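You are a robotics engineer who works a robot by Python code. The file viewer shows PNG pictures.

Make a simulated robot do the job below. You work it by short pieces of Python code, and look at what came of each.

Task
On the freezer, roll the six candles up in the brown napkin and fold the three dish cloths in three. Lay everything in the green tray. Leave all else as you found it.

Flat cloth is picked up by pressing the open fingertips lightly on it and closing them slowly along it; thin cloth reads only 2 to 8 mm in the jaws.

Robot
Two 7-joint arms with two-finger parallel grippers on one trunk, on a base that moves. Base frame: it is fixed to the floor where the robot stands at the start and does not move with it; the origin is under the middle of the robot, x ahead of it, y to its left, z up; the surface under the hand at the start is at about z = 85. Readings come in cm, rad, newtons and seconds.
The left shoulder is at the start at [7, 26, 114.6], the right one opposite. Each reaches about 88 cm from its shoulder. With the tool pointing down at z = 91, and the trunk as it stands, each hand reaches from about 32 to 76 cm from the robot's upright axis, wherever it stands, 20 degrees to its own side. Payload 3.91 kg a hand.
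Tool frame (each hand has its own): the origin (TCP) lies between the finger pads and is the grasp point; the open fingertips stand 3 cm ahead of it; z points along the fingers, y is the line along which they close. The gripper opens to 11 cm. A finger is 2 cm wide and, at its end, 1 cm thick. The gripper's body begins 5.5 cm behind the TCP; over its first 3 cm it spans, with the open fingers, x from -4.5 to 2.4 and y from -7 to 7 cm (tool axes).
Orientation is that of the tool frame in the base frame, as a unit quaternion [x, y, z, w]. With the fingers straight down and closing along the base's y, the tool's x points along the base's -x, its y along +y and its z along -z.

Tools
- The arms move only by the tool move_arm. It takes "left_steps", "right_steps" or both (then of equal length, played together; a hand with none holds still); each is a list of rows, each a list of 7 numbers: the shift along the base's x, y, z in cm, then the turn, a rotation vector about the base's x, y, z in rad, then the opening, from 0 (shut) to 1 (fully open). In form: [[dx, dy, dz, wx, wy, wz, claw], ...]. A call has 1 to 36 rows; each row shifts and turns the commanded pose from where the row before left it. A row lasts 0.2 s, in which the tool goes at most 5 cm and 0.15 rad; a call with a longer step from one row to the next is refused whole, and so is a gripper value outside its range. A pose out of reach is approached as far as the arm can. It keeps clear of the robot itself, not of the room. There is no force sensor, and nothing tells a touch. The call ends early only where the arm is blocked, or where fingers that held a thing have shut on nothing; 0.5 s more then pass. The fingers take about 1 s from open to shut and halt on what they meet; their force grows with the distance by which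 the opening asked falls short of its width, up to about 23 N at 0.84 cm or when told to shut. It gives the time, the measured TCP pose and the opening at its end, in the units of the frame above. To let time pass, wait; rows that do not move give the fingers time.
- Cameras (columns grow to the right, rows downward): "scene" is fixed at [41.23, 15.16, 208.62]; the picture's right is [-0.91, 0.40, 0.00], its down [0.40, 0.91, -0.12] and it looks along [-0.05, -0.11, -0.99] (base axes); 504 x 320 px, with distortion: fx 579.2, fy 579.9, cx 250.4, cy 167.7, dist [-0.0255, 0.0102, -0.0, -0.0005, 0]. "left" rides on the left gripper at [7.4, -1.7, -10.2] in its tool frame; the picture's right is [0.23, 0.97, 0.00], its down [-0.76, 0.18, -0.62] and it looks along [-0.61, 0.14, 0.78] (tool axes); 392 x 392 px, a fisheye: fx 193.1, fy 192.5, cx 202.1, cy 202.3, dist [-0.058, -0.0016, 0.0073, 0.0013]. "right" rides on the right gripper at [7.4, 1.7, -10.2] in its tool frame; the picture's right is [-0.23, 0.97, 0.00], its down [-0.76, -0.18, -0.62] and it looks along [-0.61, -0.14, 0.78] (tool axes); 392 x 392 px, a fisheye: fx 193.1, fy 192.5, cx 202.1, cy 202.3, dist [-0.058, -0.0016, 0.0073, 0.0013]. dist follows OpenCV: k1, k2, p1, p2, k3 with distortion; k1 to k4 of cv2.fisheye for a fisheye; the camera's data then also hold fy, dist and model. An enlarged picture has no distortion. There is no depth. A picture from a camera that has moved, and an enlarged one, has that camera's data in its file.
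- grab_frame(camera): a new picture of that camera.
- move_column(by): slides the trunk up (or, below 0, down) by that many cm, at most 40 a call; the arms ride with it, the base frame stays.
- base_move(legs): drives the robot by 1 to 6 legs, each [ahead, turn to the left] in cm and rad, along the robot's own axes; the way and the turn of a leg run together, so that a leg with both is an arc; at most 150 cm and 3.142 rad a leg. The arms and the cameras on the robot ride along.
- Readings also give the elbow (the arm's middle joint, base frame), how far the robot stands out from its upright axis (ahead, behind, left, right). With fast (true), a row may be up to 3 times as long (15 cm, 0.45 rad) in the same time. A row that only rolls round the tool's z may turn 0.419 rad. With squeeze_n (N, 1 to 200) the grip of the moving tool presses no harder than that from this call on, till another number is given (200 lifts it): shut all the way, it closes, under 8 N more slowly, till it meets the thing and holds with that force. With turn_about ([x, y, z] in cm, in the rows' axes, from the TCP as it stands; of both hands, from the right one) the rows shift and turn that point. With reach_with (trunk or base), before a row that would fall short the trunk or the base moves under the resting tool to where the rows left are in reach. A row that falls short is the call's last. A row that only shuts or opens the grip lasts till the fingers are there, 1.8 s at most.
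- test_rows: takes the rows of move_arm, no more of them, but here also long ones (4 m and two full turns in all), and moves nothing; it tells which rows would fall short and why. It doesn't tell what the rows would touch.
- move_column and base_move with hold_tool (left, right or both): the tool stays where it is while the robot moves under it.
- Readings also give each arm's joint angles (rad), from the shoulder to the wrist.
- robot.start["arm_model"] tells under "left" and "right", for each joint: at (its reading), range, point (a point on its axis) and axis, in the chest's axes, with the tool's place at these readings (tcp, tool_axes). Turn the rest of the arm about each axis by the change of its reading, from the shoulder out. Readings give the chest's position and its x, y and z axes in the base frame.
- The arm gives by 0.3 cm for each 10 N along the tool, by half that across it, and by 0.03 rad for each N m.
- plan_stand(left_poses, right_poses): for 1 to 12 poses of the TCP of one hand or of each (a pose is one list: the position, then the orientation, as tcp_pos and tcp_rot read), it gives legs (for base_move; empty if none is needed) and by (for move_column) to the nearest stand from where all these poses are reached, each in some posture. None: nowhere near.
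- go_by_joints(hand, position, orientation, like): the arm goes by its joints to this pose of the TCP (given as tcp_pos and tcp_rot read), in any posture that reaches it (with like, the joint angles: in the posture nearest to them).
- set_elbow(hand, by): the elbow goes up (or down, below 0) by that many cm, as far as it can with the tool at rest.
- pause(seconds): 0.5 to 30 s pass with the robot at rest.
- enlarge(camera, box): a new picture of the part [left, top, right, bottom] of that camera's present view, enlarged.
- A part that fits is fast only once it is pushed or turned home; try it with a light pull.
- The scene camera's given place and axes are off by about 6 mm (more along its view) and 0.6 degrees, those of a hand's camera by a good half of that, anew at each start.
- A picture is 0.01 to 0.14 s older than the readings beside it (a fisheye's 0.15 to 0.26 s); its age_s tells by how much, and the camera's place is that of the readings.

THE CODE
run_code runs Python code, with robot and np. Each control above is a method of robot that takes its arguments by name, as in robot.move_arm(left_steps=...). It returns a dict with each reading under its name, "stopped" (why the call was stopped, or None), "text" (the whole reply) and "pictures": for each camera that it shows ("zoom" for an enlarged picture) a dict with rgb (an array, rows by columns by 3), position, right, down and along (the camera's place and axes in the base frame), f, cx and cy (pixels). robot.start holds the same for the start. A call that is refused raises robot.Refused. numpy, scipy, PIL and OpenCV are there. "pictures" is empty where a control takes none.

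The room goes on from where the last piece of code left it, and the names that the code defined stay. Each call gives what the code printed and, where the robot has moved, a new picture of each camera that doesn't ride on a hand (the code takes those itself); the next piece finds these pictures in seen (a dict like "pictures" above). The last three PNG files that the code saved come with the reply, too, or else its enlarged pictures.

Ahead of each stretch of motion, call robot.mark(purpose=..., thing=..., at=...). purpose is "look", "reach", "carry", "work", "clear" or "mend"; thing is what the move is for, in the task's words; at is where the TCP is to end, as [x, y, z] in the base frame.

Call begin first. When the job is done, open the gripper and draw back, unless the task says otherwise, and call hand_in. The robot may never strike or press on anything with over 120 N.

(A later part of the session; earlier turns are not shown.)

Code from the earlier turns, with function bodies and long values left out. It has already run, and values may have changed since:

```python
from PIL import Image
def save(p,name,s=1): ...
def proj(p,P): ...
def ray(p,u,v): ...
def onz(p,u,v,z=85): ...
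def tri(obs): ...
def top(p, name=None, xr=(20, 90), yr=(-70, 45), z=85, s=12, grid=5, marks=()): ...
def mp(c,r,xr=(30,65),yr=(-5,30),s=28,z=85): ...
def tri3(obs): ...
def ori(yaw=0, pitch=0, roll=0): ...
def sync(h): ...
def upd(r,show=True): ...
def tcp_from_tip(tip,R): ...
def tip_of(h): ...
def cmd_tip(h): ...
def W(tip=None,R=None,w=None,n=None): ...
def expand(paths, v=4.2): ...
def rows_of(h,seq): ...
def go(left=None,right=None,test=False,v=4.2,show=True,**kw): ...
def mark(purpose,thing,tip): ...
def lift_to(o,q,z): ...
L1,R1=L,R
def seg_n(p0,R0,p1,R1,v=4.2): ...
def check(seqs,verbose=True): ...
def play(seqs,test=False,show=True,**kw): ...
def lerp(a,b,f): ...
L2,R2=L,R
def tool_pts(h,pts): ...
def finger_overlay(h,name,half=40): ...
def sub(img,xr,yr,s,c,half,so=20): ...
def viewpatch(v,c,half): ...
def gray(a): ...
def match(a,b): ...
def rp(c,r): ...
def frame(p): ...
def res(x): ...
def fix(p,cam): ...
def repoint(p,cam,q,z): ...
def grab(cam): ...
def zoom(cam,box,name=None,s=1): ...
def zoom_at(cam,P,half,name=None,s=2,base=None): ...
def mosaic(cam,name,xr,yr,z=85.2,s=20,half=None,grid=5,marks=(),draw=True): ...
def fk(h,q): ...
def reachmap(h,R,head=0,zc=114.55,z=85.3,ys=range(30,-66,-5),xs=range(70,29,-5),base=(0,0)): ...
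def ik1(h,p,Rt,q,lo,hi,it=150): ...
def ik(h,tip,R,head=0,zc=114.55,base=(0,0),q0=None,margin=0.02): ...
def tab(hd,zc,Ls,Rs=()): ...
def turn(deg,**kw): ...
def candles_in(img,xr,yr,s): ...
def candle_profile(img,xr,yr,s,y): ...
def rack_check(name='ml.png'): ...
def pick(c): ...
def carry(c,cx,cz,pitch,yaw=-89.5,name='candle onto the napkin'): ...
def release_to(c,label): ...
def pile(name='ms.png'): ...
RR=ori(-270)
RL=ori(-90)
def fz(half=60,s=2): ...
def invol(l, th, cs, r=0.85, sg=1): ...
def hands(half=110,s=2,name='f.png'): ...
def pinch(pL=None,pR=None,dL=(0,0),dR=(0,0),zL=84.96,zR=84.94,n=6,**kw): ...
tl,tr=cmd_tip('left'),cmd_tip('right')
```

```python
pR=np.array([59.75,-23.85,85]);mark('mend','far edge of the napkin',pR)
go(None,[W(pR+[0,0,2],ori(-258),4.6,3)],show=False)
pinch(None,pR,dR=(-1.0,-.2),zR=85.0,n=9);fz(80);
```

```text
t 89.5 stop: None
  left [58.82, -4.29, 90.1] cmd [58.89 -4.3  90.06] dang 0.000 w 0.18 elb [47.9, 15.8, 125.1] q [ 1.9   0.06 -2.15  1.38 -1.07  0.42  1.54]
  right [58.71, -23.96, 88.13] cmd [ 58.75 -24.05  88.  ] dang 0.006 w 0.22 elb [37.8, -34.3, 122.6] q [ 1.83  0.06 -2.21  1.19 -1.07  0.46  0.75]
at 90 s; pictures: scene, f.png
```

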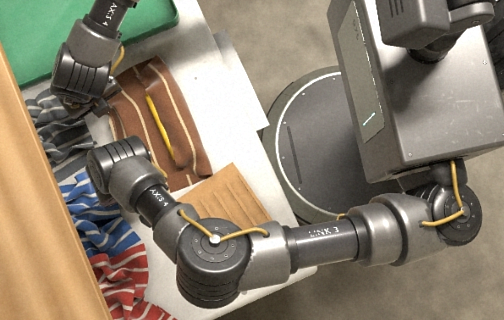

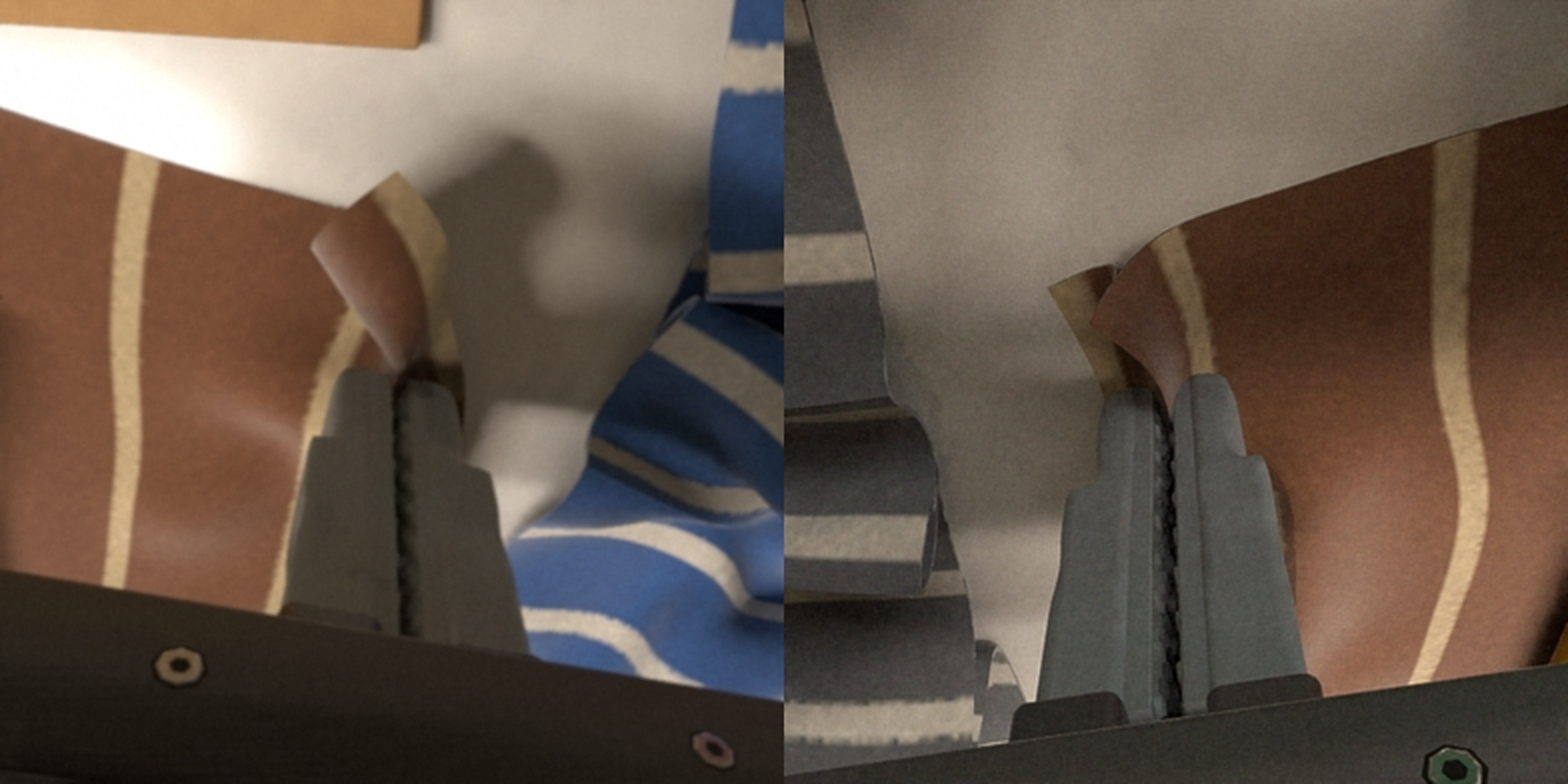

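```python
csL=[(48.8,86.05,150),(46.35,87.4,180),(44.75,87.4,240)];csR=[(49.05,86.05,150),(46.6,87.4,180),(45.0,87.4,240)]
wl=[];wr=[]
ths=[14,28,44,60,76,92,108,124,140,156,174,195];pts=[0,0,0,-3,-6,-10,-14,-18,-22,-26,-29,-30]
for i,(th,pt) in enumerate(zip(ths,pts)):
    a=invol(9.8,th,csL,0.95,-1);b=invol(9.2,th,csR,0.95,-1);f=min(1,(i+1)/5)
    if th>170: a[1]=max(a[1],88.6 if th>190 else 89.2);b[1]=max(b[1],88.6 if th>190 else 89.2)
    wl.append(W([a[0],-4.3,a[1]],ori(-90,pt),0,1));wr.append(W([b[0],-24.05-2.1*f,b[1]],ori(-258-12*f,pt),0,1));print(a.round(1),b.round(1))
mark('work','roll the napkin round the candles',wl[-1]['tip'])
if go(wl,wr,test=True):
    go(wl,wr);hands();mosaic('scene','ms.png',(29,66),(-34,4),s=22);
```

```text
[58.3 87.4] [58.  87.3]
[57.5 89.6] [57.2 89.3]
[56.  91.7] [55.8 91.3]
[54.  93.2] [54.  92.7]
[51.8 94.1] [51.9 93.5]
[49.5 94.4] [49.7 93.8]
[47.2 94. ] [47.7 93.4]
[45.3 93. ] [45.8 92.5]
[43.7 91.6] [44.4 91.2]
[42.7 90.1] [43.5 89.8]
[42.4 89.2] [43.2 89.2]
[42.4 88.6] [43.2 88.6]
12 rows: every row is in reach
t 92.4 stop: None
  left [40.82, -4.32, 91.28] cmd [40.91 -4.3  91.2 ] dang 0.007 w 0.18 elb [40.6, 5.0, 131.4] q [ 2.1  -0.27 -2.08  2.29 -1.22 -0.24  2.68]
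  right [41.63, -25.98, 91.39] cmd [ 41.74 -26.15  91.2 ] dang 0.010 w 0.22 elb [31.7, -46.5, 126.3] q [ 1.94  0.42 -2.07  2.41 -1.15 -0.54  1.71]
at 93 s; pictures: scene, f.png, ms.png
```

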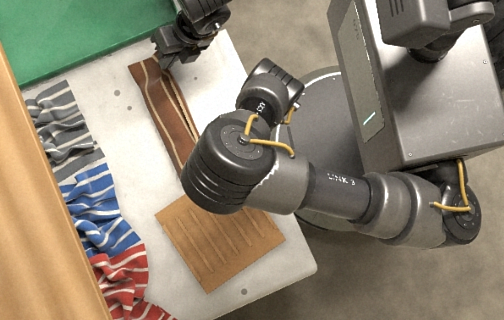

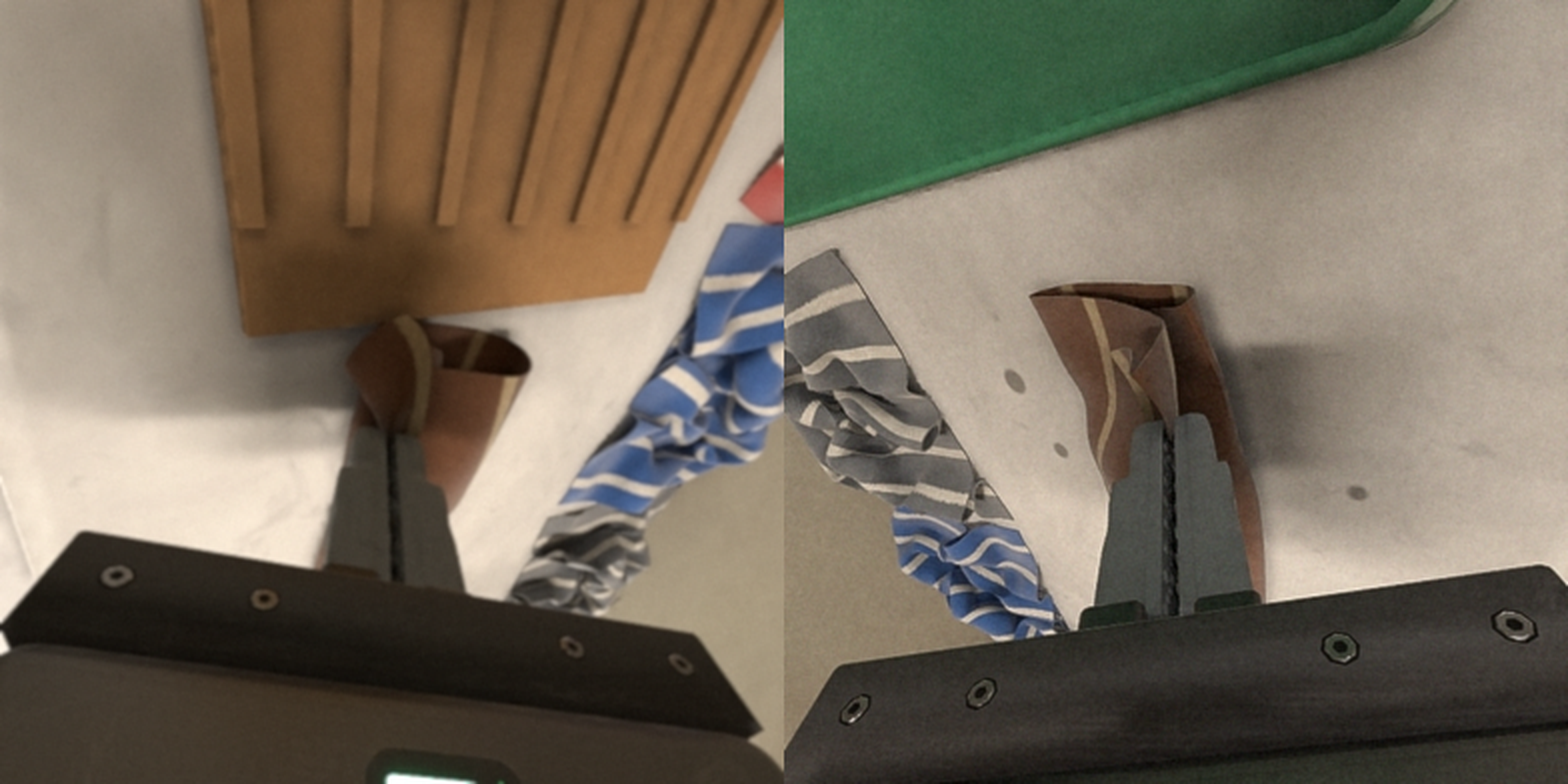

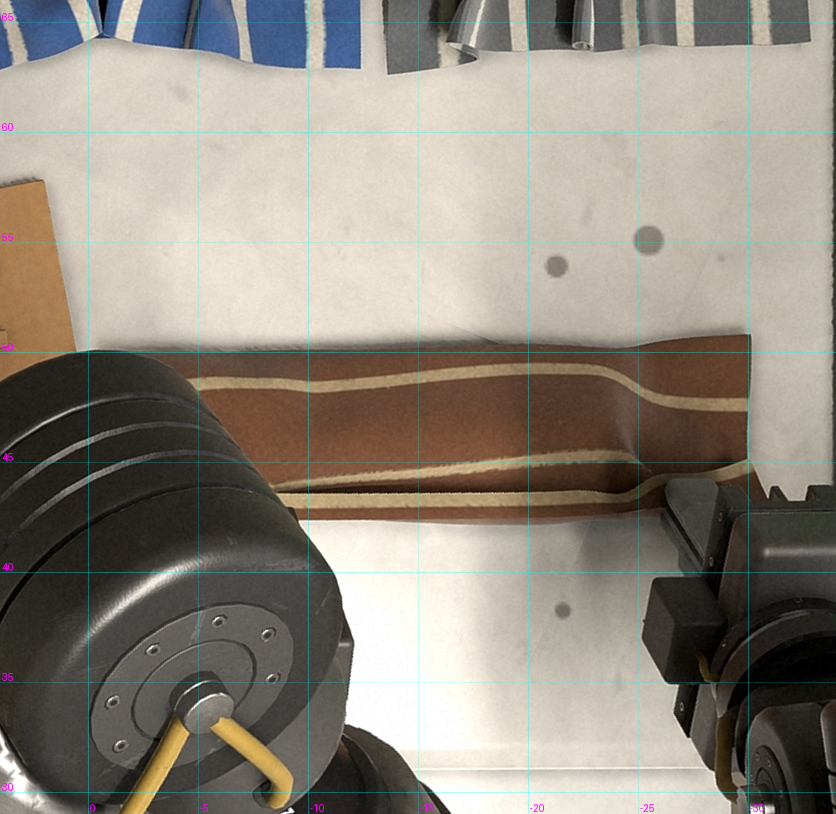

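```python
wl=[W([41.4,-4.1,88.0],ori(-90,-28),0,2)];wr=[W([41.6,-26.4,88.0],ori(-270,-28),0,2)]
if go(wl,wr,test=True):
    go(wl,wr);hands();mosaic('scene','ms.png',(29,66),(-34,4),s=22);
```

```text
2 rows: every row is in reach
t 93.5 stop: None
  left [39.89, -4.25, 90.77] cmd [39.99 -4.1  90.65] dang 0.008 w 0.18 elb [40.8, 5.0, 131.1] q [ 2.09 -0.27 -2.07  2.3  -1.22 -0.23  2.69]
  right [40.12, -26.15, 90.79] cmd [ 40.19 -26.4   90.65] dang 0.015 w 0.22 elb [31.8, -46.5, 126.1] q [ 1.94  0.42 -2.08  2.45 -1.16 -0.53  1.74]
at 93 s; pictures: scene, f.png, ms.png
```

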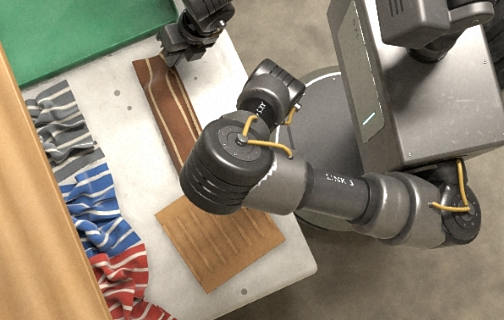

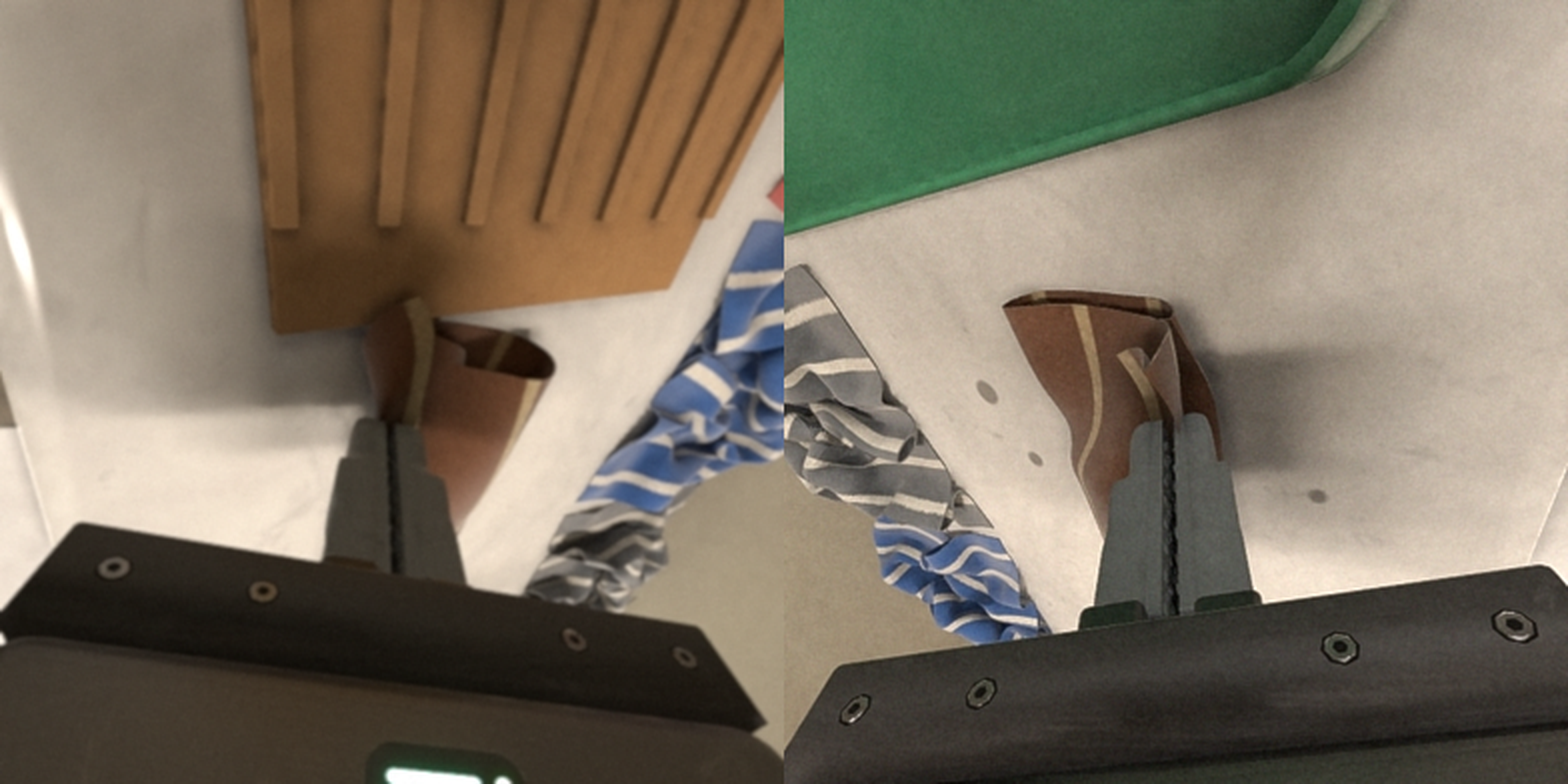

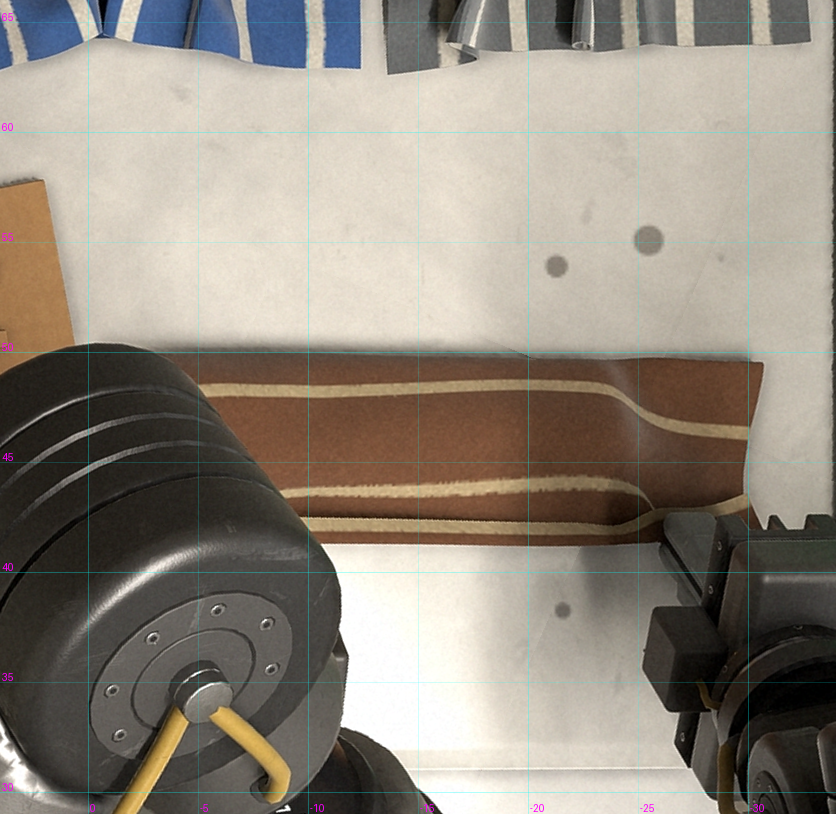

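```python
mark('clear','napkin roll',[36,-4.1,89])
pr_=[(40.8,88.0,-24,1.3),(40.0,87.8,-19,2.4),(39.0,87.3,-13,3.0),(38.0,86.7,-7,3.2),(37.0,86.3,-2,3.2),(35.9,86.3,0,3.2),(35.2,88.5,0,3.4)]
wl=[W([x,-4.1,z],ori(-90,p),w,1) for x,z,p,w in pr_];wr=[W([x+.1,-26.4,z],ori(-270,p),w,1) for x,z,p,w in pr_]
if go(wl,wr,test=True):
    go(wl,wr);hands();mosaic('scene','ms.png',(29,66),(-34,4),s=22);
```

```text
7 rows: every row is in reach
t 95.7 stop: None
  left [35.1, -4.09, 91.51] cmd [35.2 -4.1 91.5] dang 0.006 w 3.46 elb [45.5, 13.6, 129.9] q [ 2.02 -0.01 -1.94  2.22 -1.02  0.14  2.4 ]
  right [35.15, -26.38, 91.54] cmd [ 35.3 -26.4  91.5] dang 0.003 w 3.42 elb [30.4, -47.3, 128.2] q [ 2.    0.44 -2.05  2.31 -1.11  0.11  1.59]
at 96 s; pictures: scene, f.png, ms.png
```

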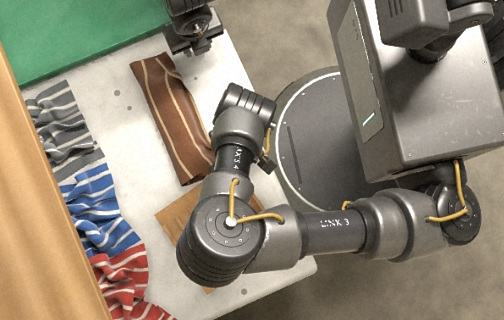

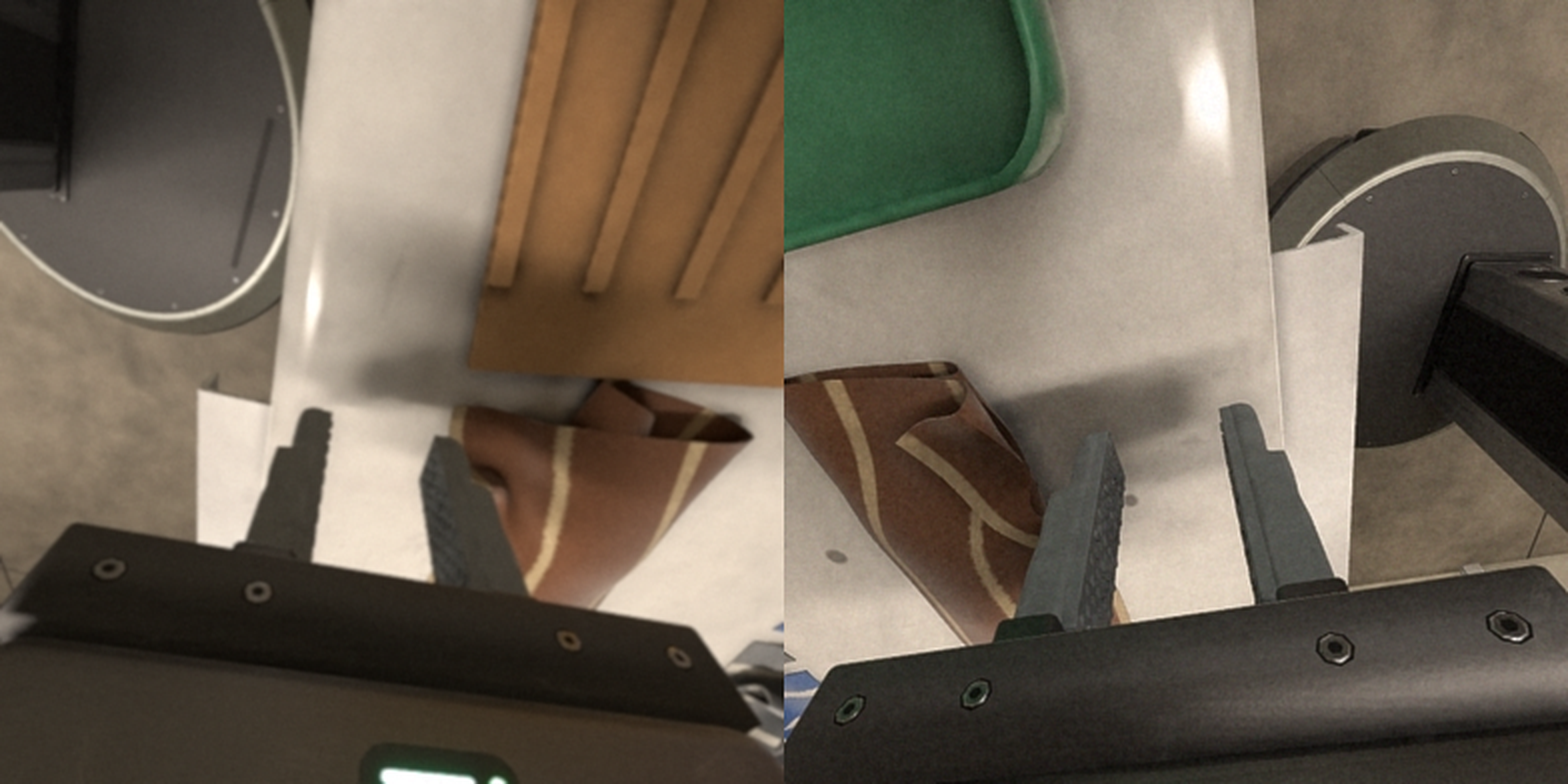

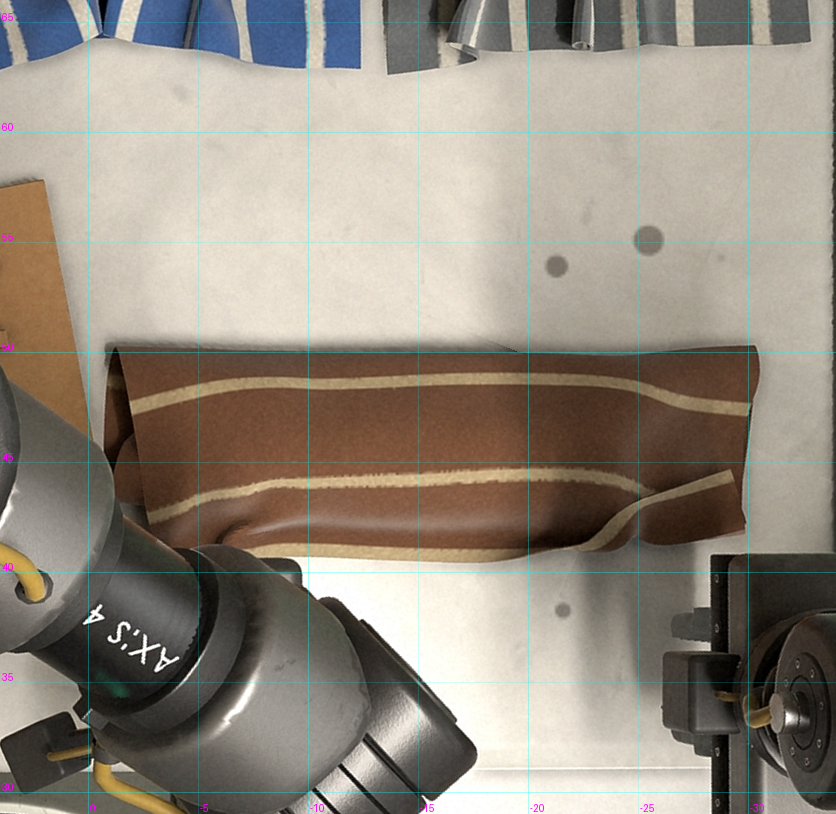

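```python
a=zoom_at('right',[44,-27,86.5],45,'z1.png',2.5);b=zoom_at('scene',[44,-27,86.5],30,'z2.png',2)
```

```text
at 96 s; pictures: z1.png, z2.png
```

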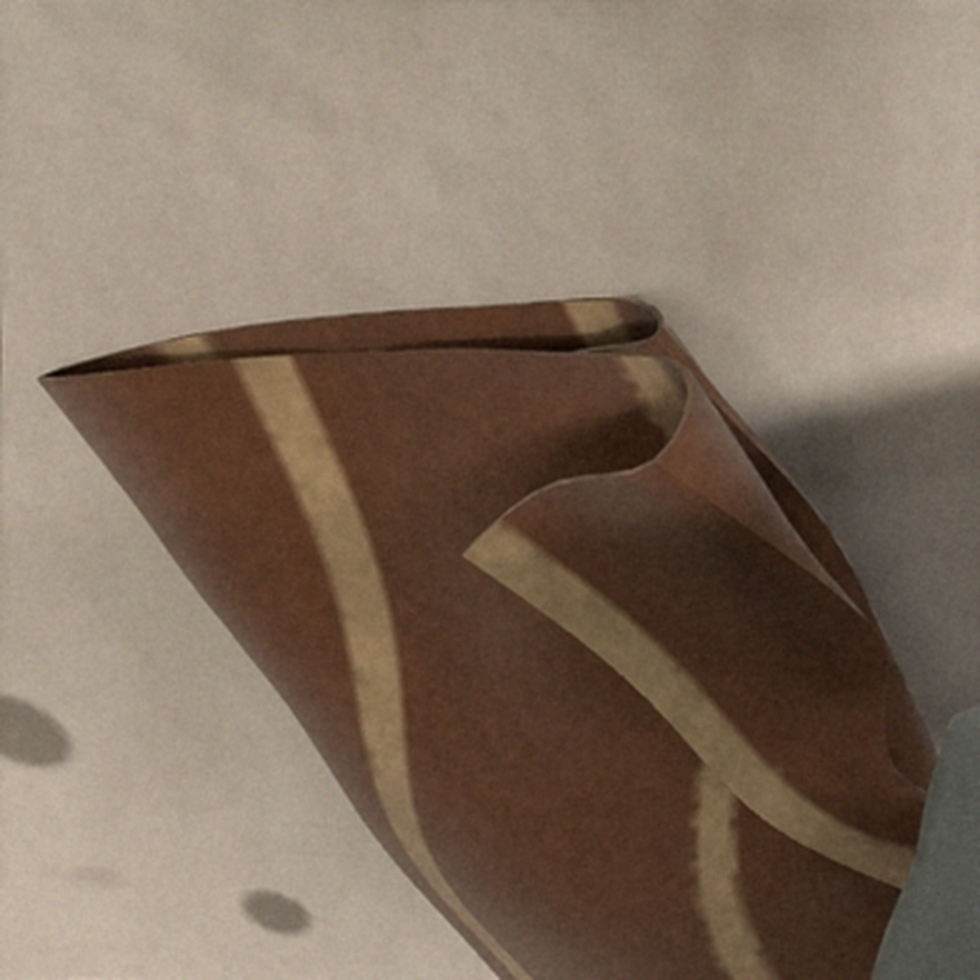

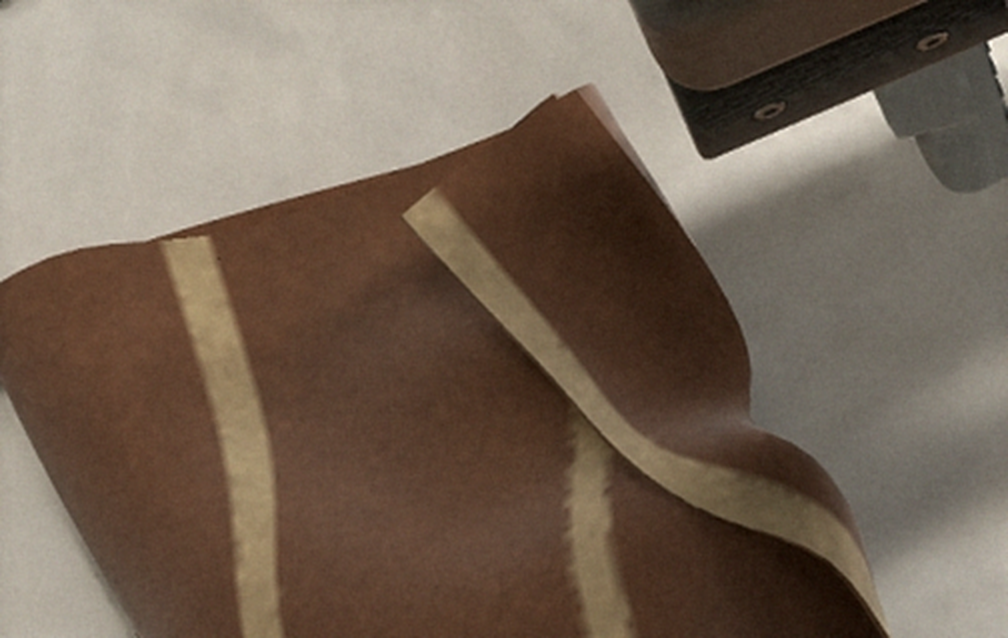

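```python
def T2(pa,qa,sa,pb,qb,sb): 
    X,e=tri([(pa,(qa[0]+.5)/sa-.5,(qa[1]+.5)/sa-.5),(pb,(qb[0]+.5)/sb-.5,(qb[1]+.5)/sb-.5)]);return X.round(2),e
print(T2(a,(463,555),2.5,b,(403,215),2))
print(T2(a,(265,358),2.5,b,(186,238),2))
print(T2(a,(715,775),2.5,b,(590,410),2))
```

```text
(array([ 44.45, -28.01,  88.15]), [0.14, 0.14])
(array([ 47.23, -29.78,  85.57]), [0.14, 0.14])
(array([ 43.2 , -24.63,  88.33]), [0.2, 0.2])
at 96 s; pictures: none, as the robot has not moved
```

```python
mark('mend','hem of the napkin roll',[39,-28,86.5])
wr=[W([37,-27,90.3],RR,2,1),W([45.5,-28,90.3],None,0.5,2),W([47,-28,88.6],None,None,1),W([46.7,-28,87.0],None,None,1),W([42.6,-27.9,87.0],None,None,3),W([38.6,-27.7,86.2],None,None,3),W([37.6,-27,88.5],None,2,1),W([38,-25.5,91.5],None,4,1)]
wl=[W([36,-3,92],RL,3.4,1),W([41,1,94],None,None,2),W([44,3,95],None,None,1),W([47,5,95.5],None,None,1),W([52,9,96],None,None,3)]
go(wl,wr)
mosaic('scene','ms.png',(29,66),(-34,4),s=22);a=zoom_at('right',[44,-24,86.5],70,'z1.png',2)
```

```text
t 98.7 stop: None
  left [51.97, 9.05, 99.02] cmd [52.  9. 99.] dang 0.002 w 3.46 elb [44.6, 31.0, 133.2] q [ 2.17  0.44 -2.11  1.97 -1.12  0.39  1.69]
  right [37.93, -25.39, 94.54] cmd [ 38.  -25.5  94.5] dang 0.005 w 4.03 elb [30.2, -46.2, 130.1] q [ 2.06  0.42 -2.01  2.22 -1.13  0.22  1.54]
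at 99 s; pictures: scene, ms.png, z1.png
```

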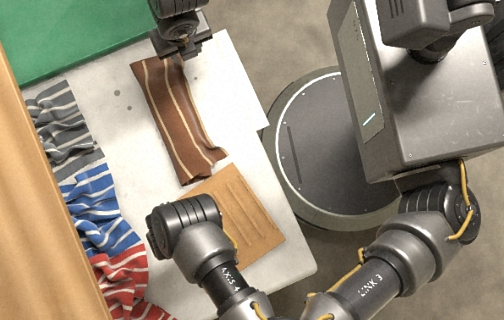

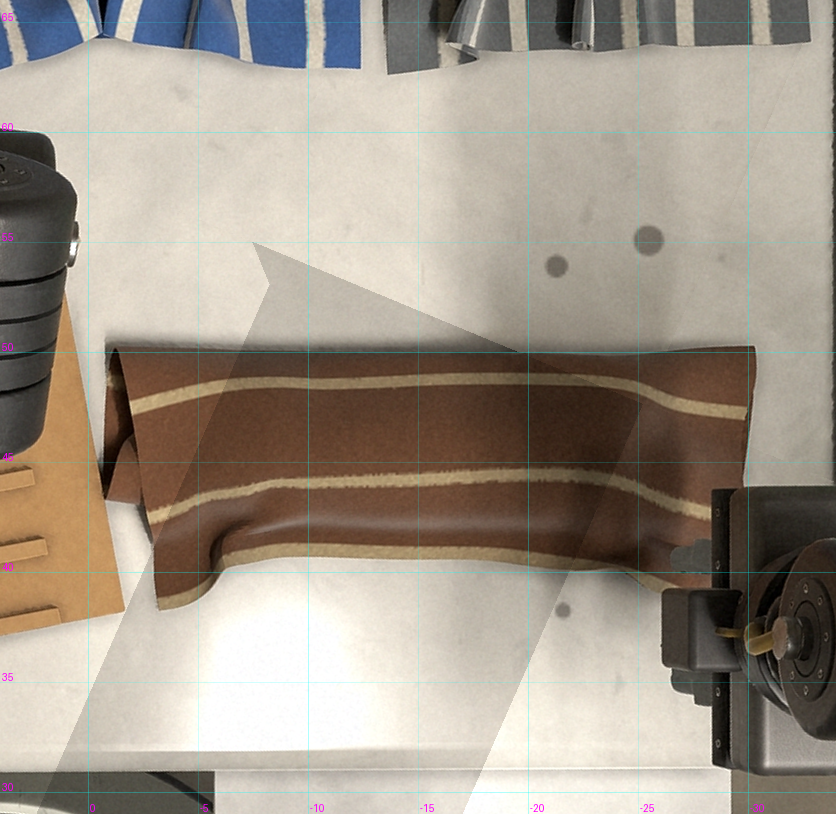

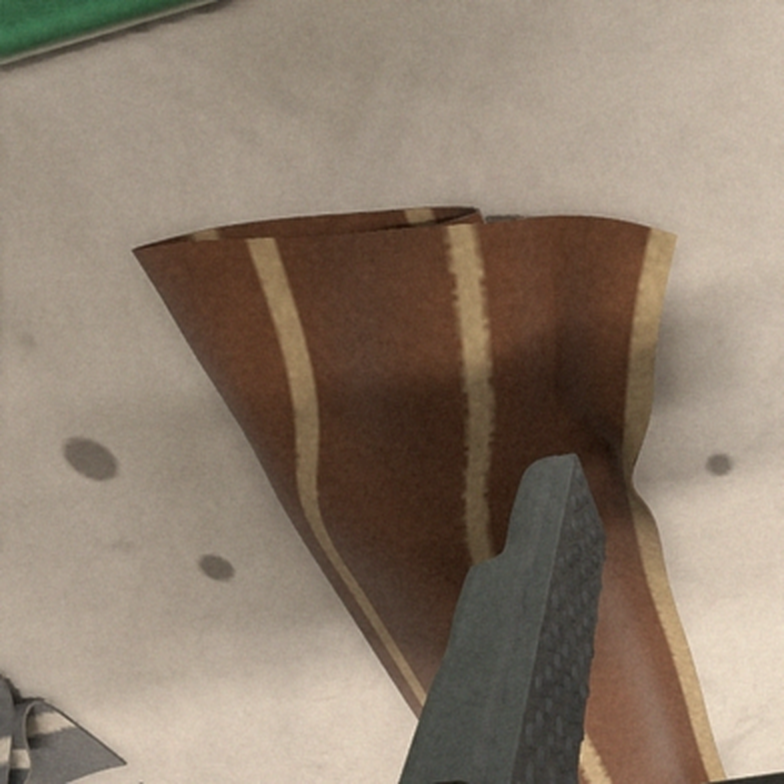

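```python
g=np.array([46.2,-14.6,85.45]);mark('reach','napkin roll',g)
go(None,[W([44.5,-16.5,92],ori(-269.3),9.6),W([46.1,g[1],89.8],None,9.6,1),W([46.1,g[1],87.2],None,None,1),W([46.1,g[1],85.9],None,None,1),W([46.1,g[1],85.45],None,None,1)],show=False)
go(None,[W([46.4,g[1],85.45],None,6.6,4),W(None,None,0,1)],squeeze_n=10)
a=zoom_at('right',tool_pts('right',[0,0,2.5]),110,'z1.png',2);b=zoom_at('left',[46,-6,87],45,'z2.png',2);mosaic('scene','ms.png',(29,66),(-34,4),s=22);
```

```text
t 104.0 stop: None
  left [51.94, 9.03, 99.05] cmd [52.  9. 99.] dang 0.002 w 3.46 elb [44.7, 31.0, 133.2] q [ 2.17  0.44 -2.11  1.97 -1.12  0.39  1.69]
  right [46.36, -14.59, 88.5] cmd [ 46.4  -14.6   88.45] dang 0.005 w 5.04 elb [37.1, -34.2, 125.2] q [ 1.89  0.06 -2.04  1.77 -1.07  0.23  1.46]
at 104 s; pictures: scene, z1.png, z2.png, ms.png
```

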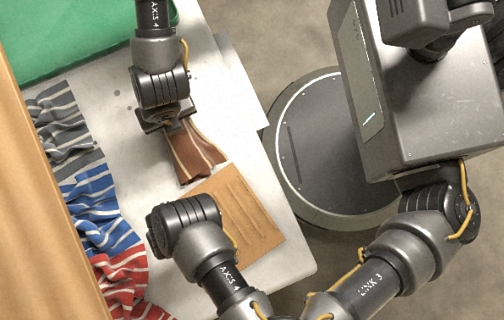

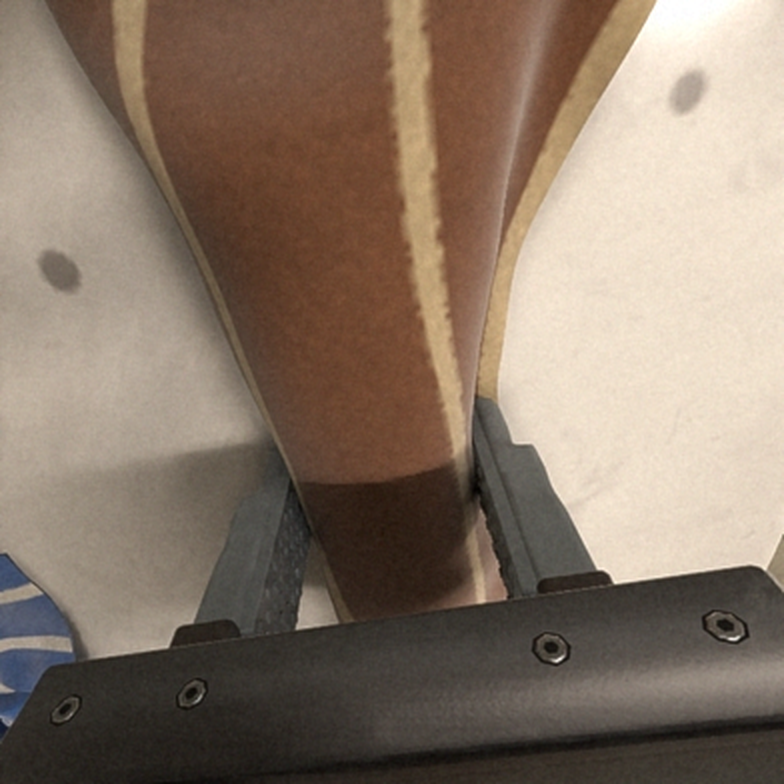

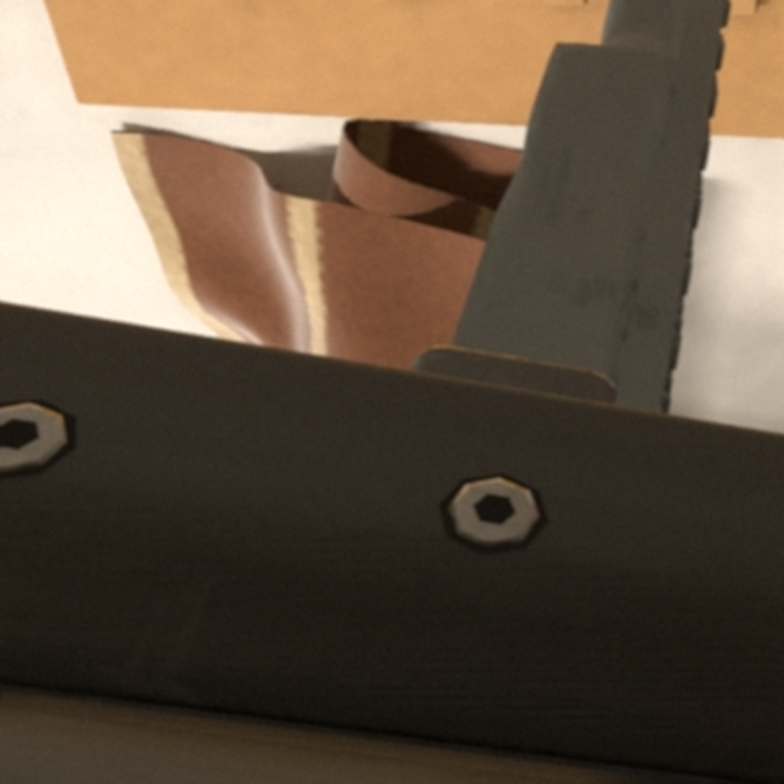

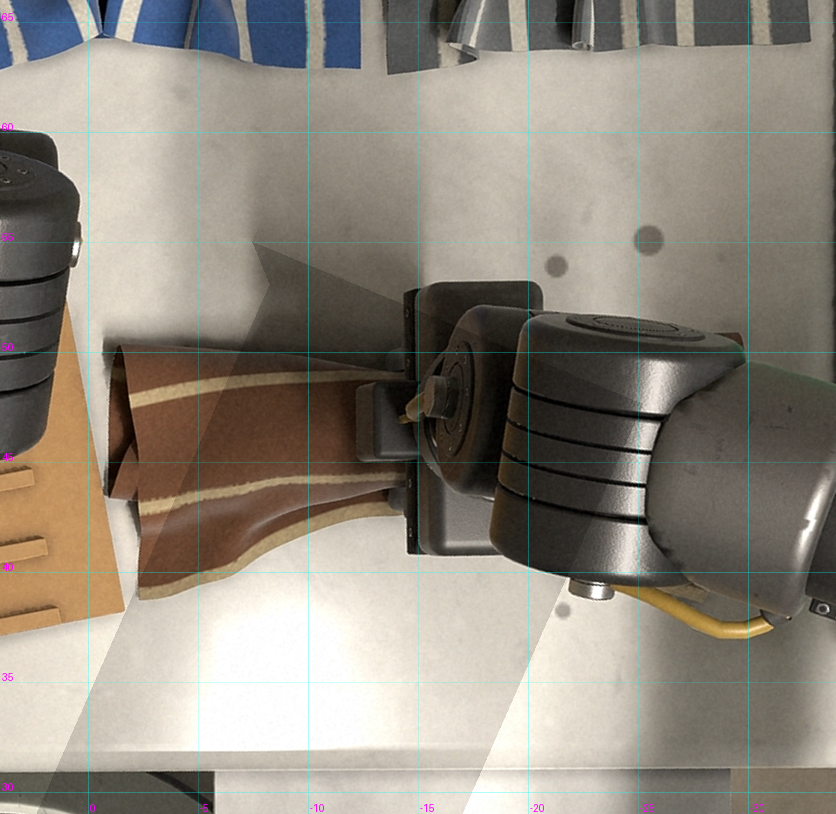

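```python
a=zoom_at('right',[67,-21,86],50,'z1.png',2.6);b=zoom_at('left',[68,-3,86],55,'z2.png',2.6);c_=zoom_at('scene',[67,-22,86],55,'z3.png',2.6)
```

```text
at 104 s; pictures: z1.png, z2.png, z3.png
```

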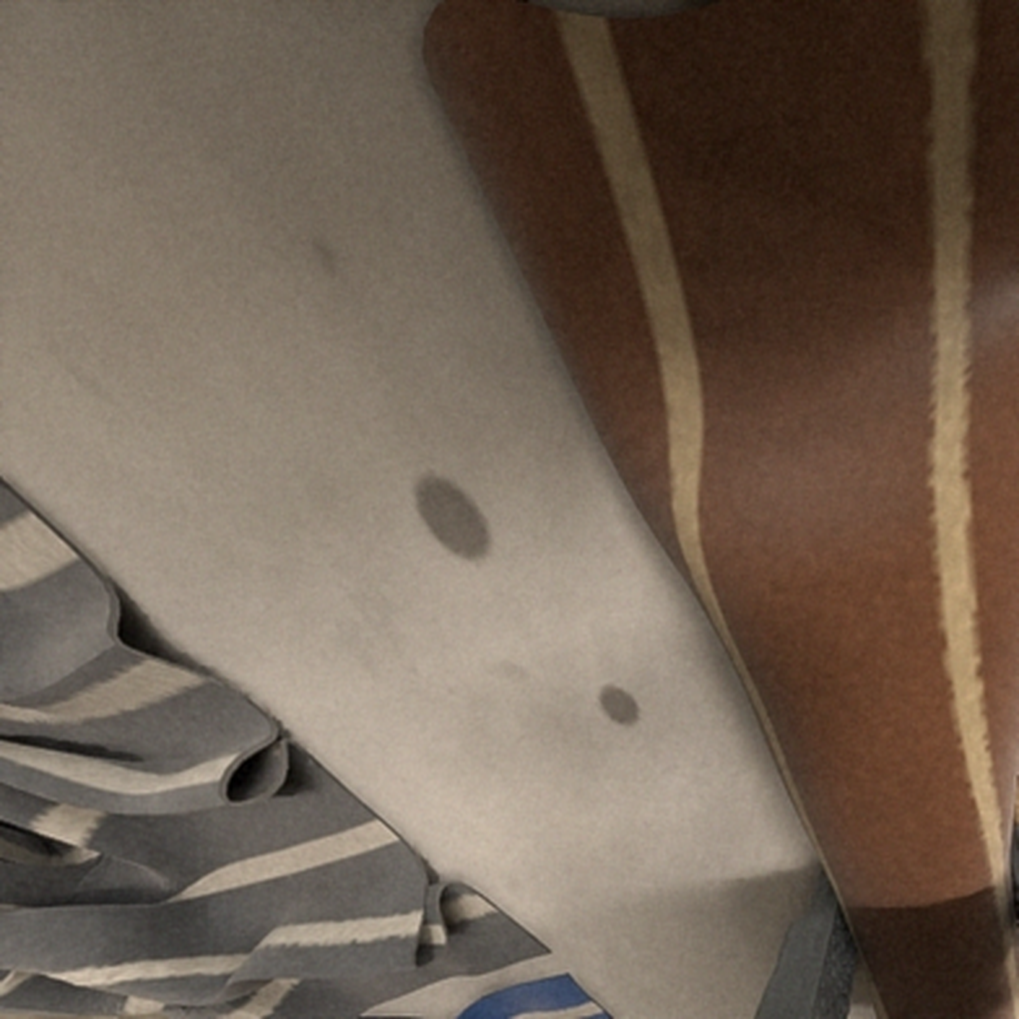

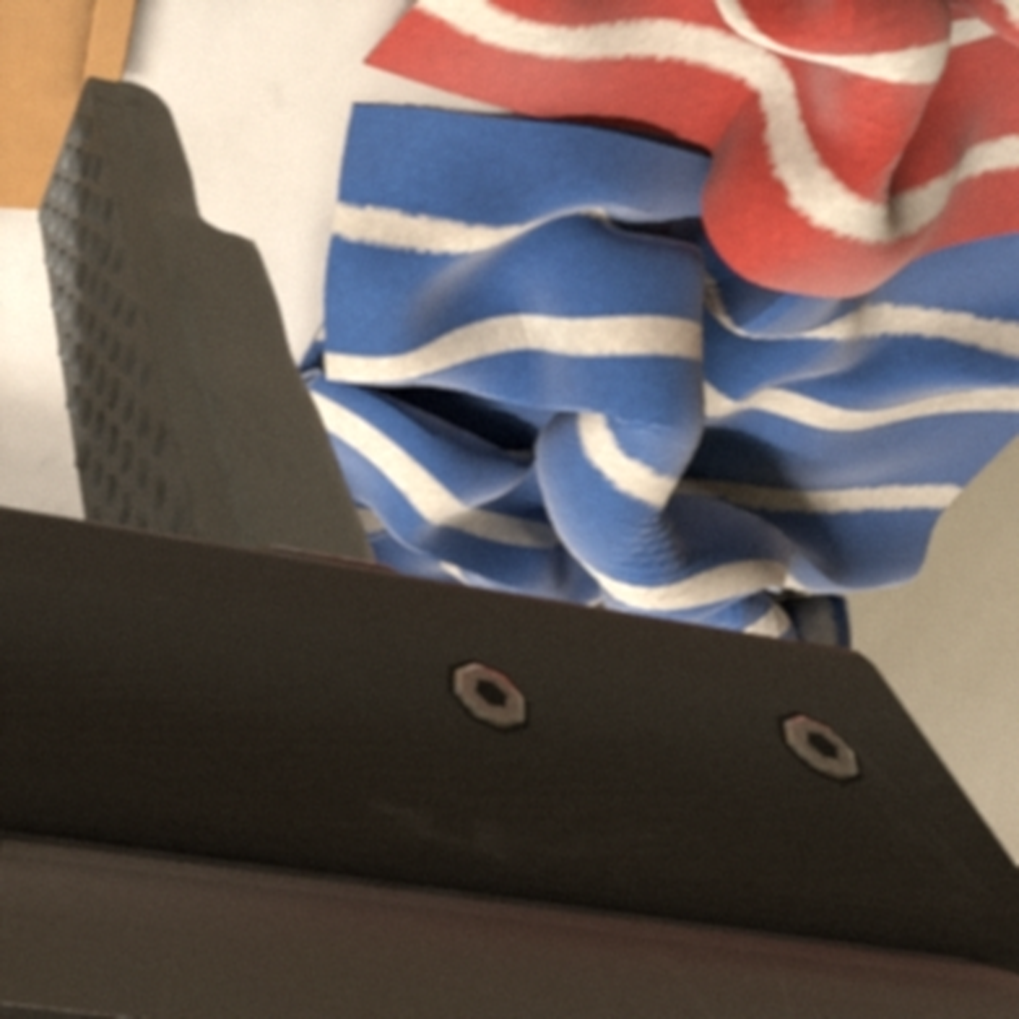

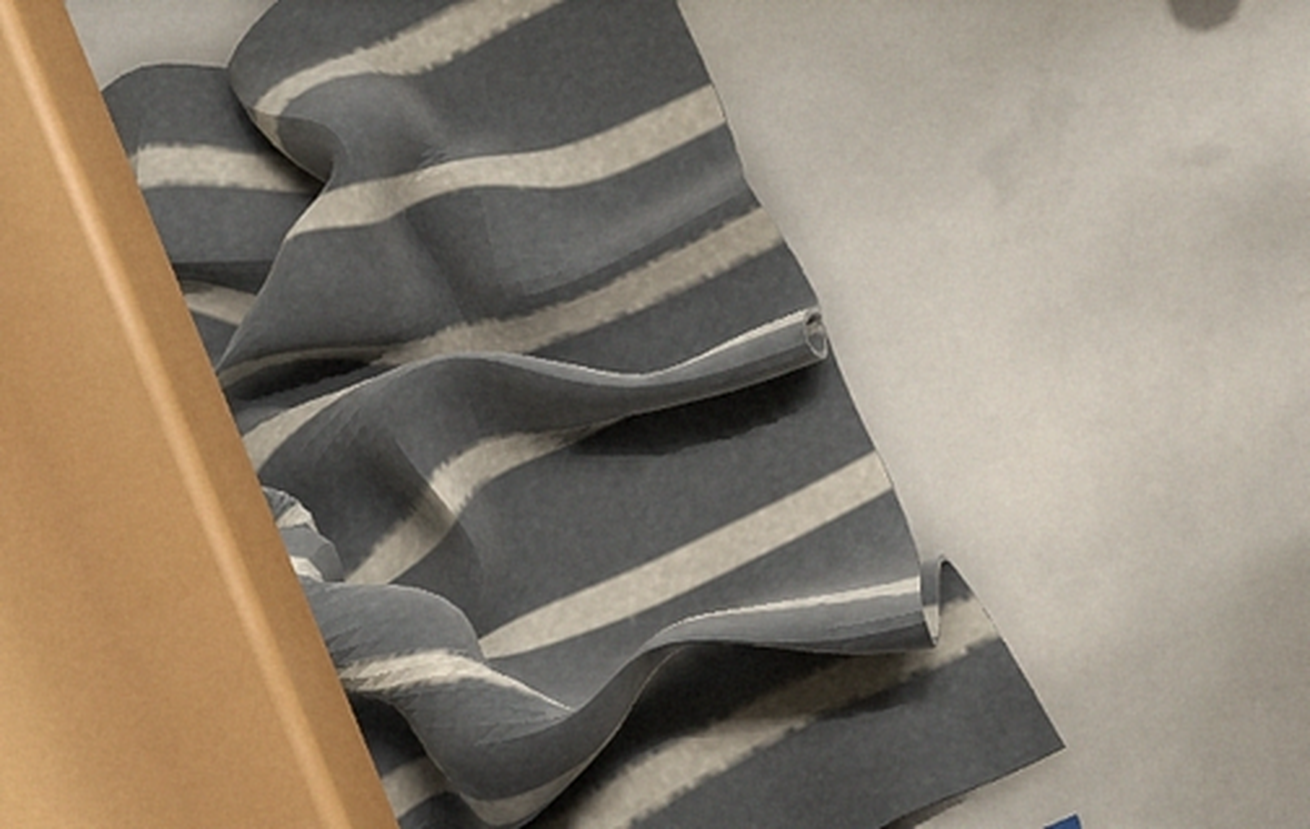

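```python
top(fix(R2,'right'),'t1.png',(28,84),(-68,-28),88.6,18);top(fix(R1,'right'),'t2.png',(28,84),(-68,-28),88.6,18);mosaic('scene','t3.png',(28,84),(-68,-28),88.6,18)
Image.fromarray(np.hstack([np.array(Image.open(n)) for n in('t1.png','t2.png','t3.png')])).save('t.png')
import os
for n in('t1.png','t2.png','t3.png'): os.remove(n)
```

```text
at 104 s; pictures: none, as the robot has not moved
```

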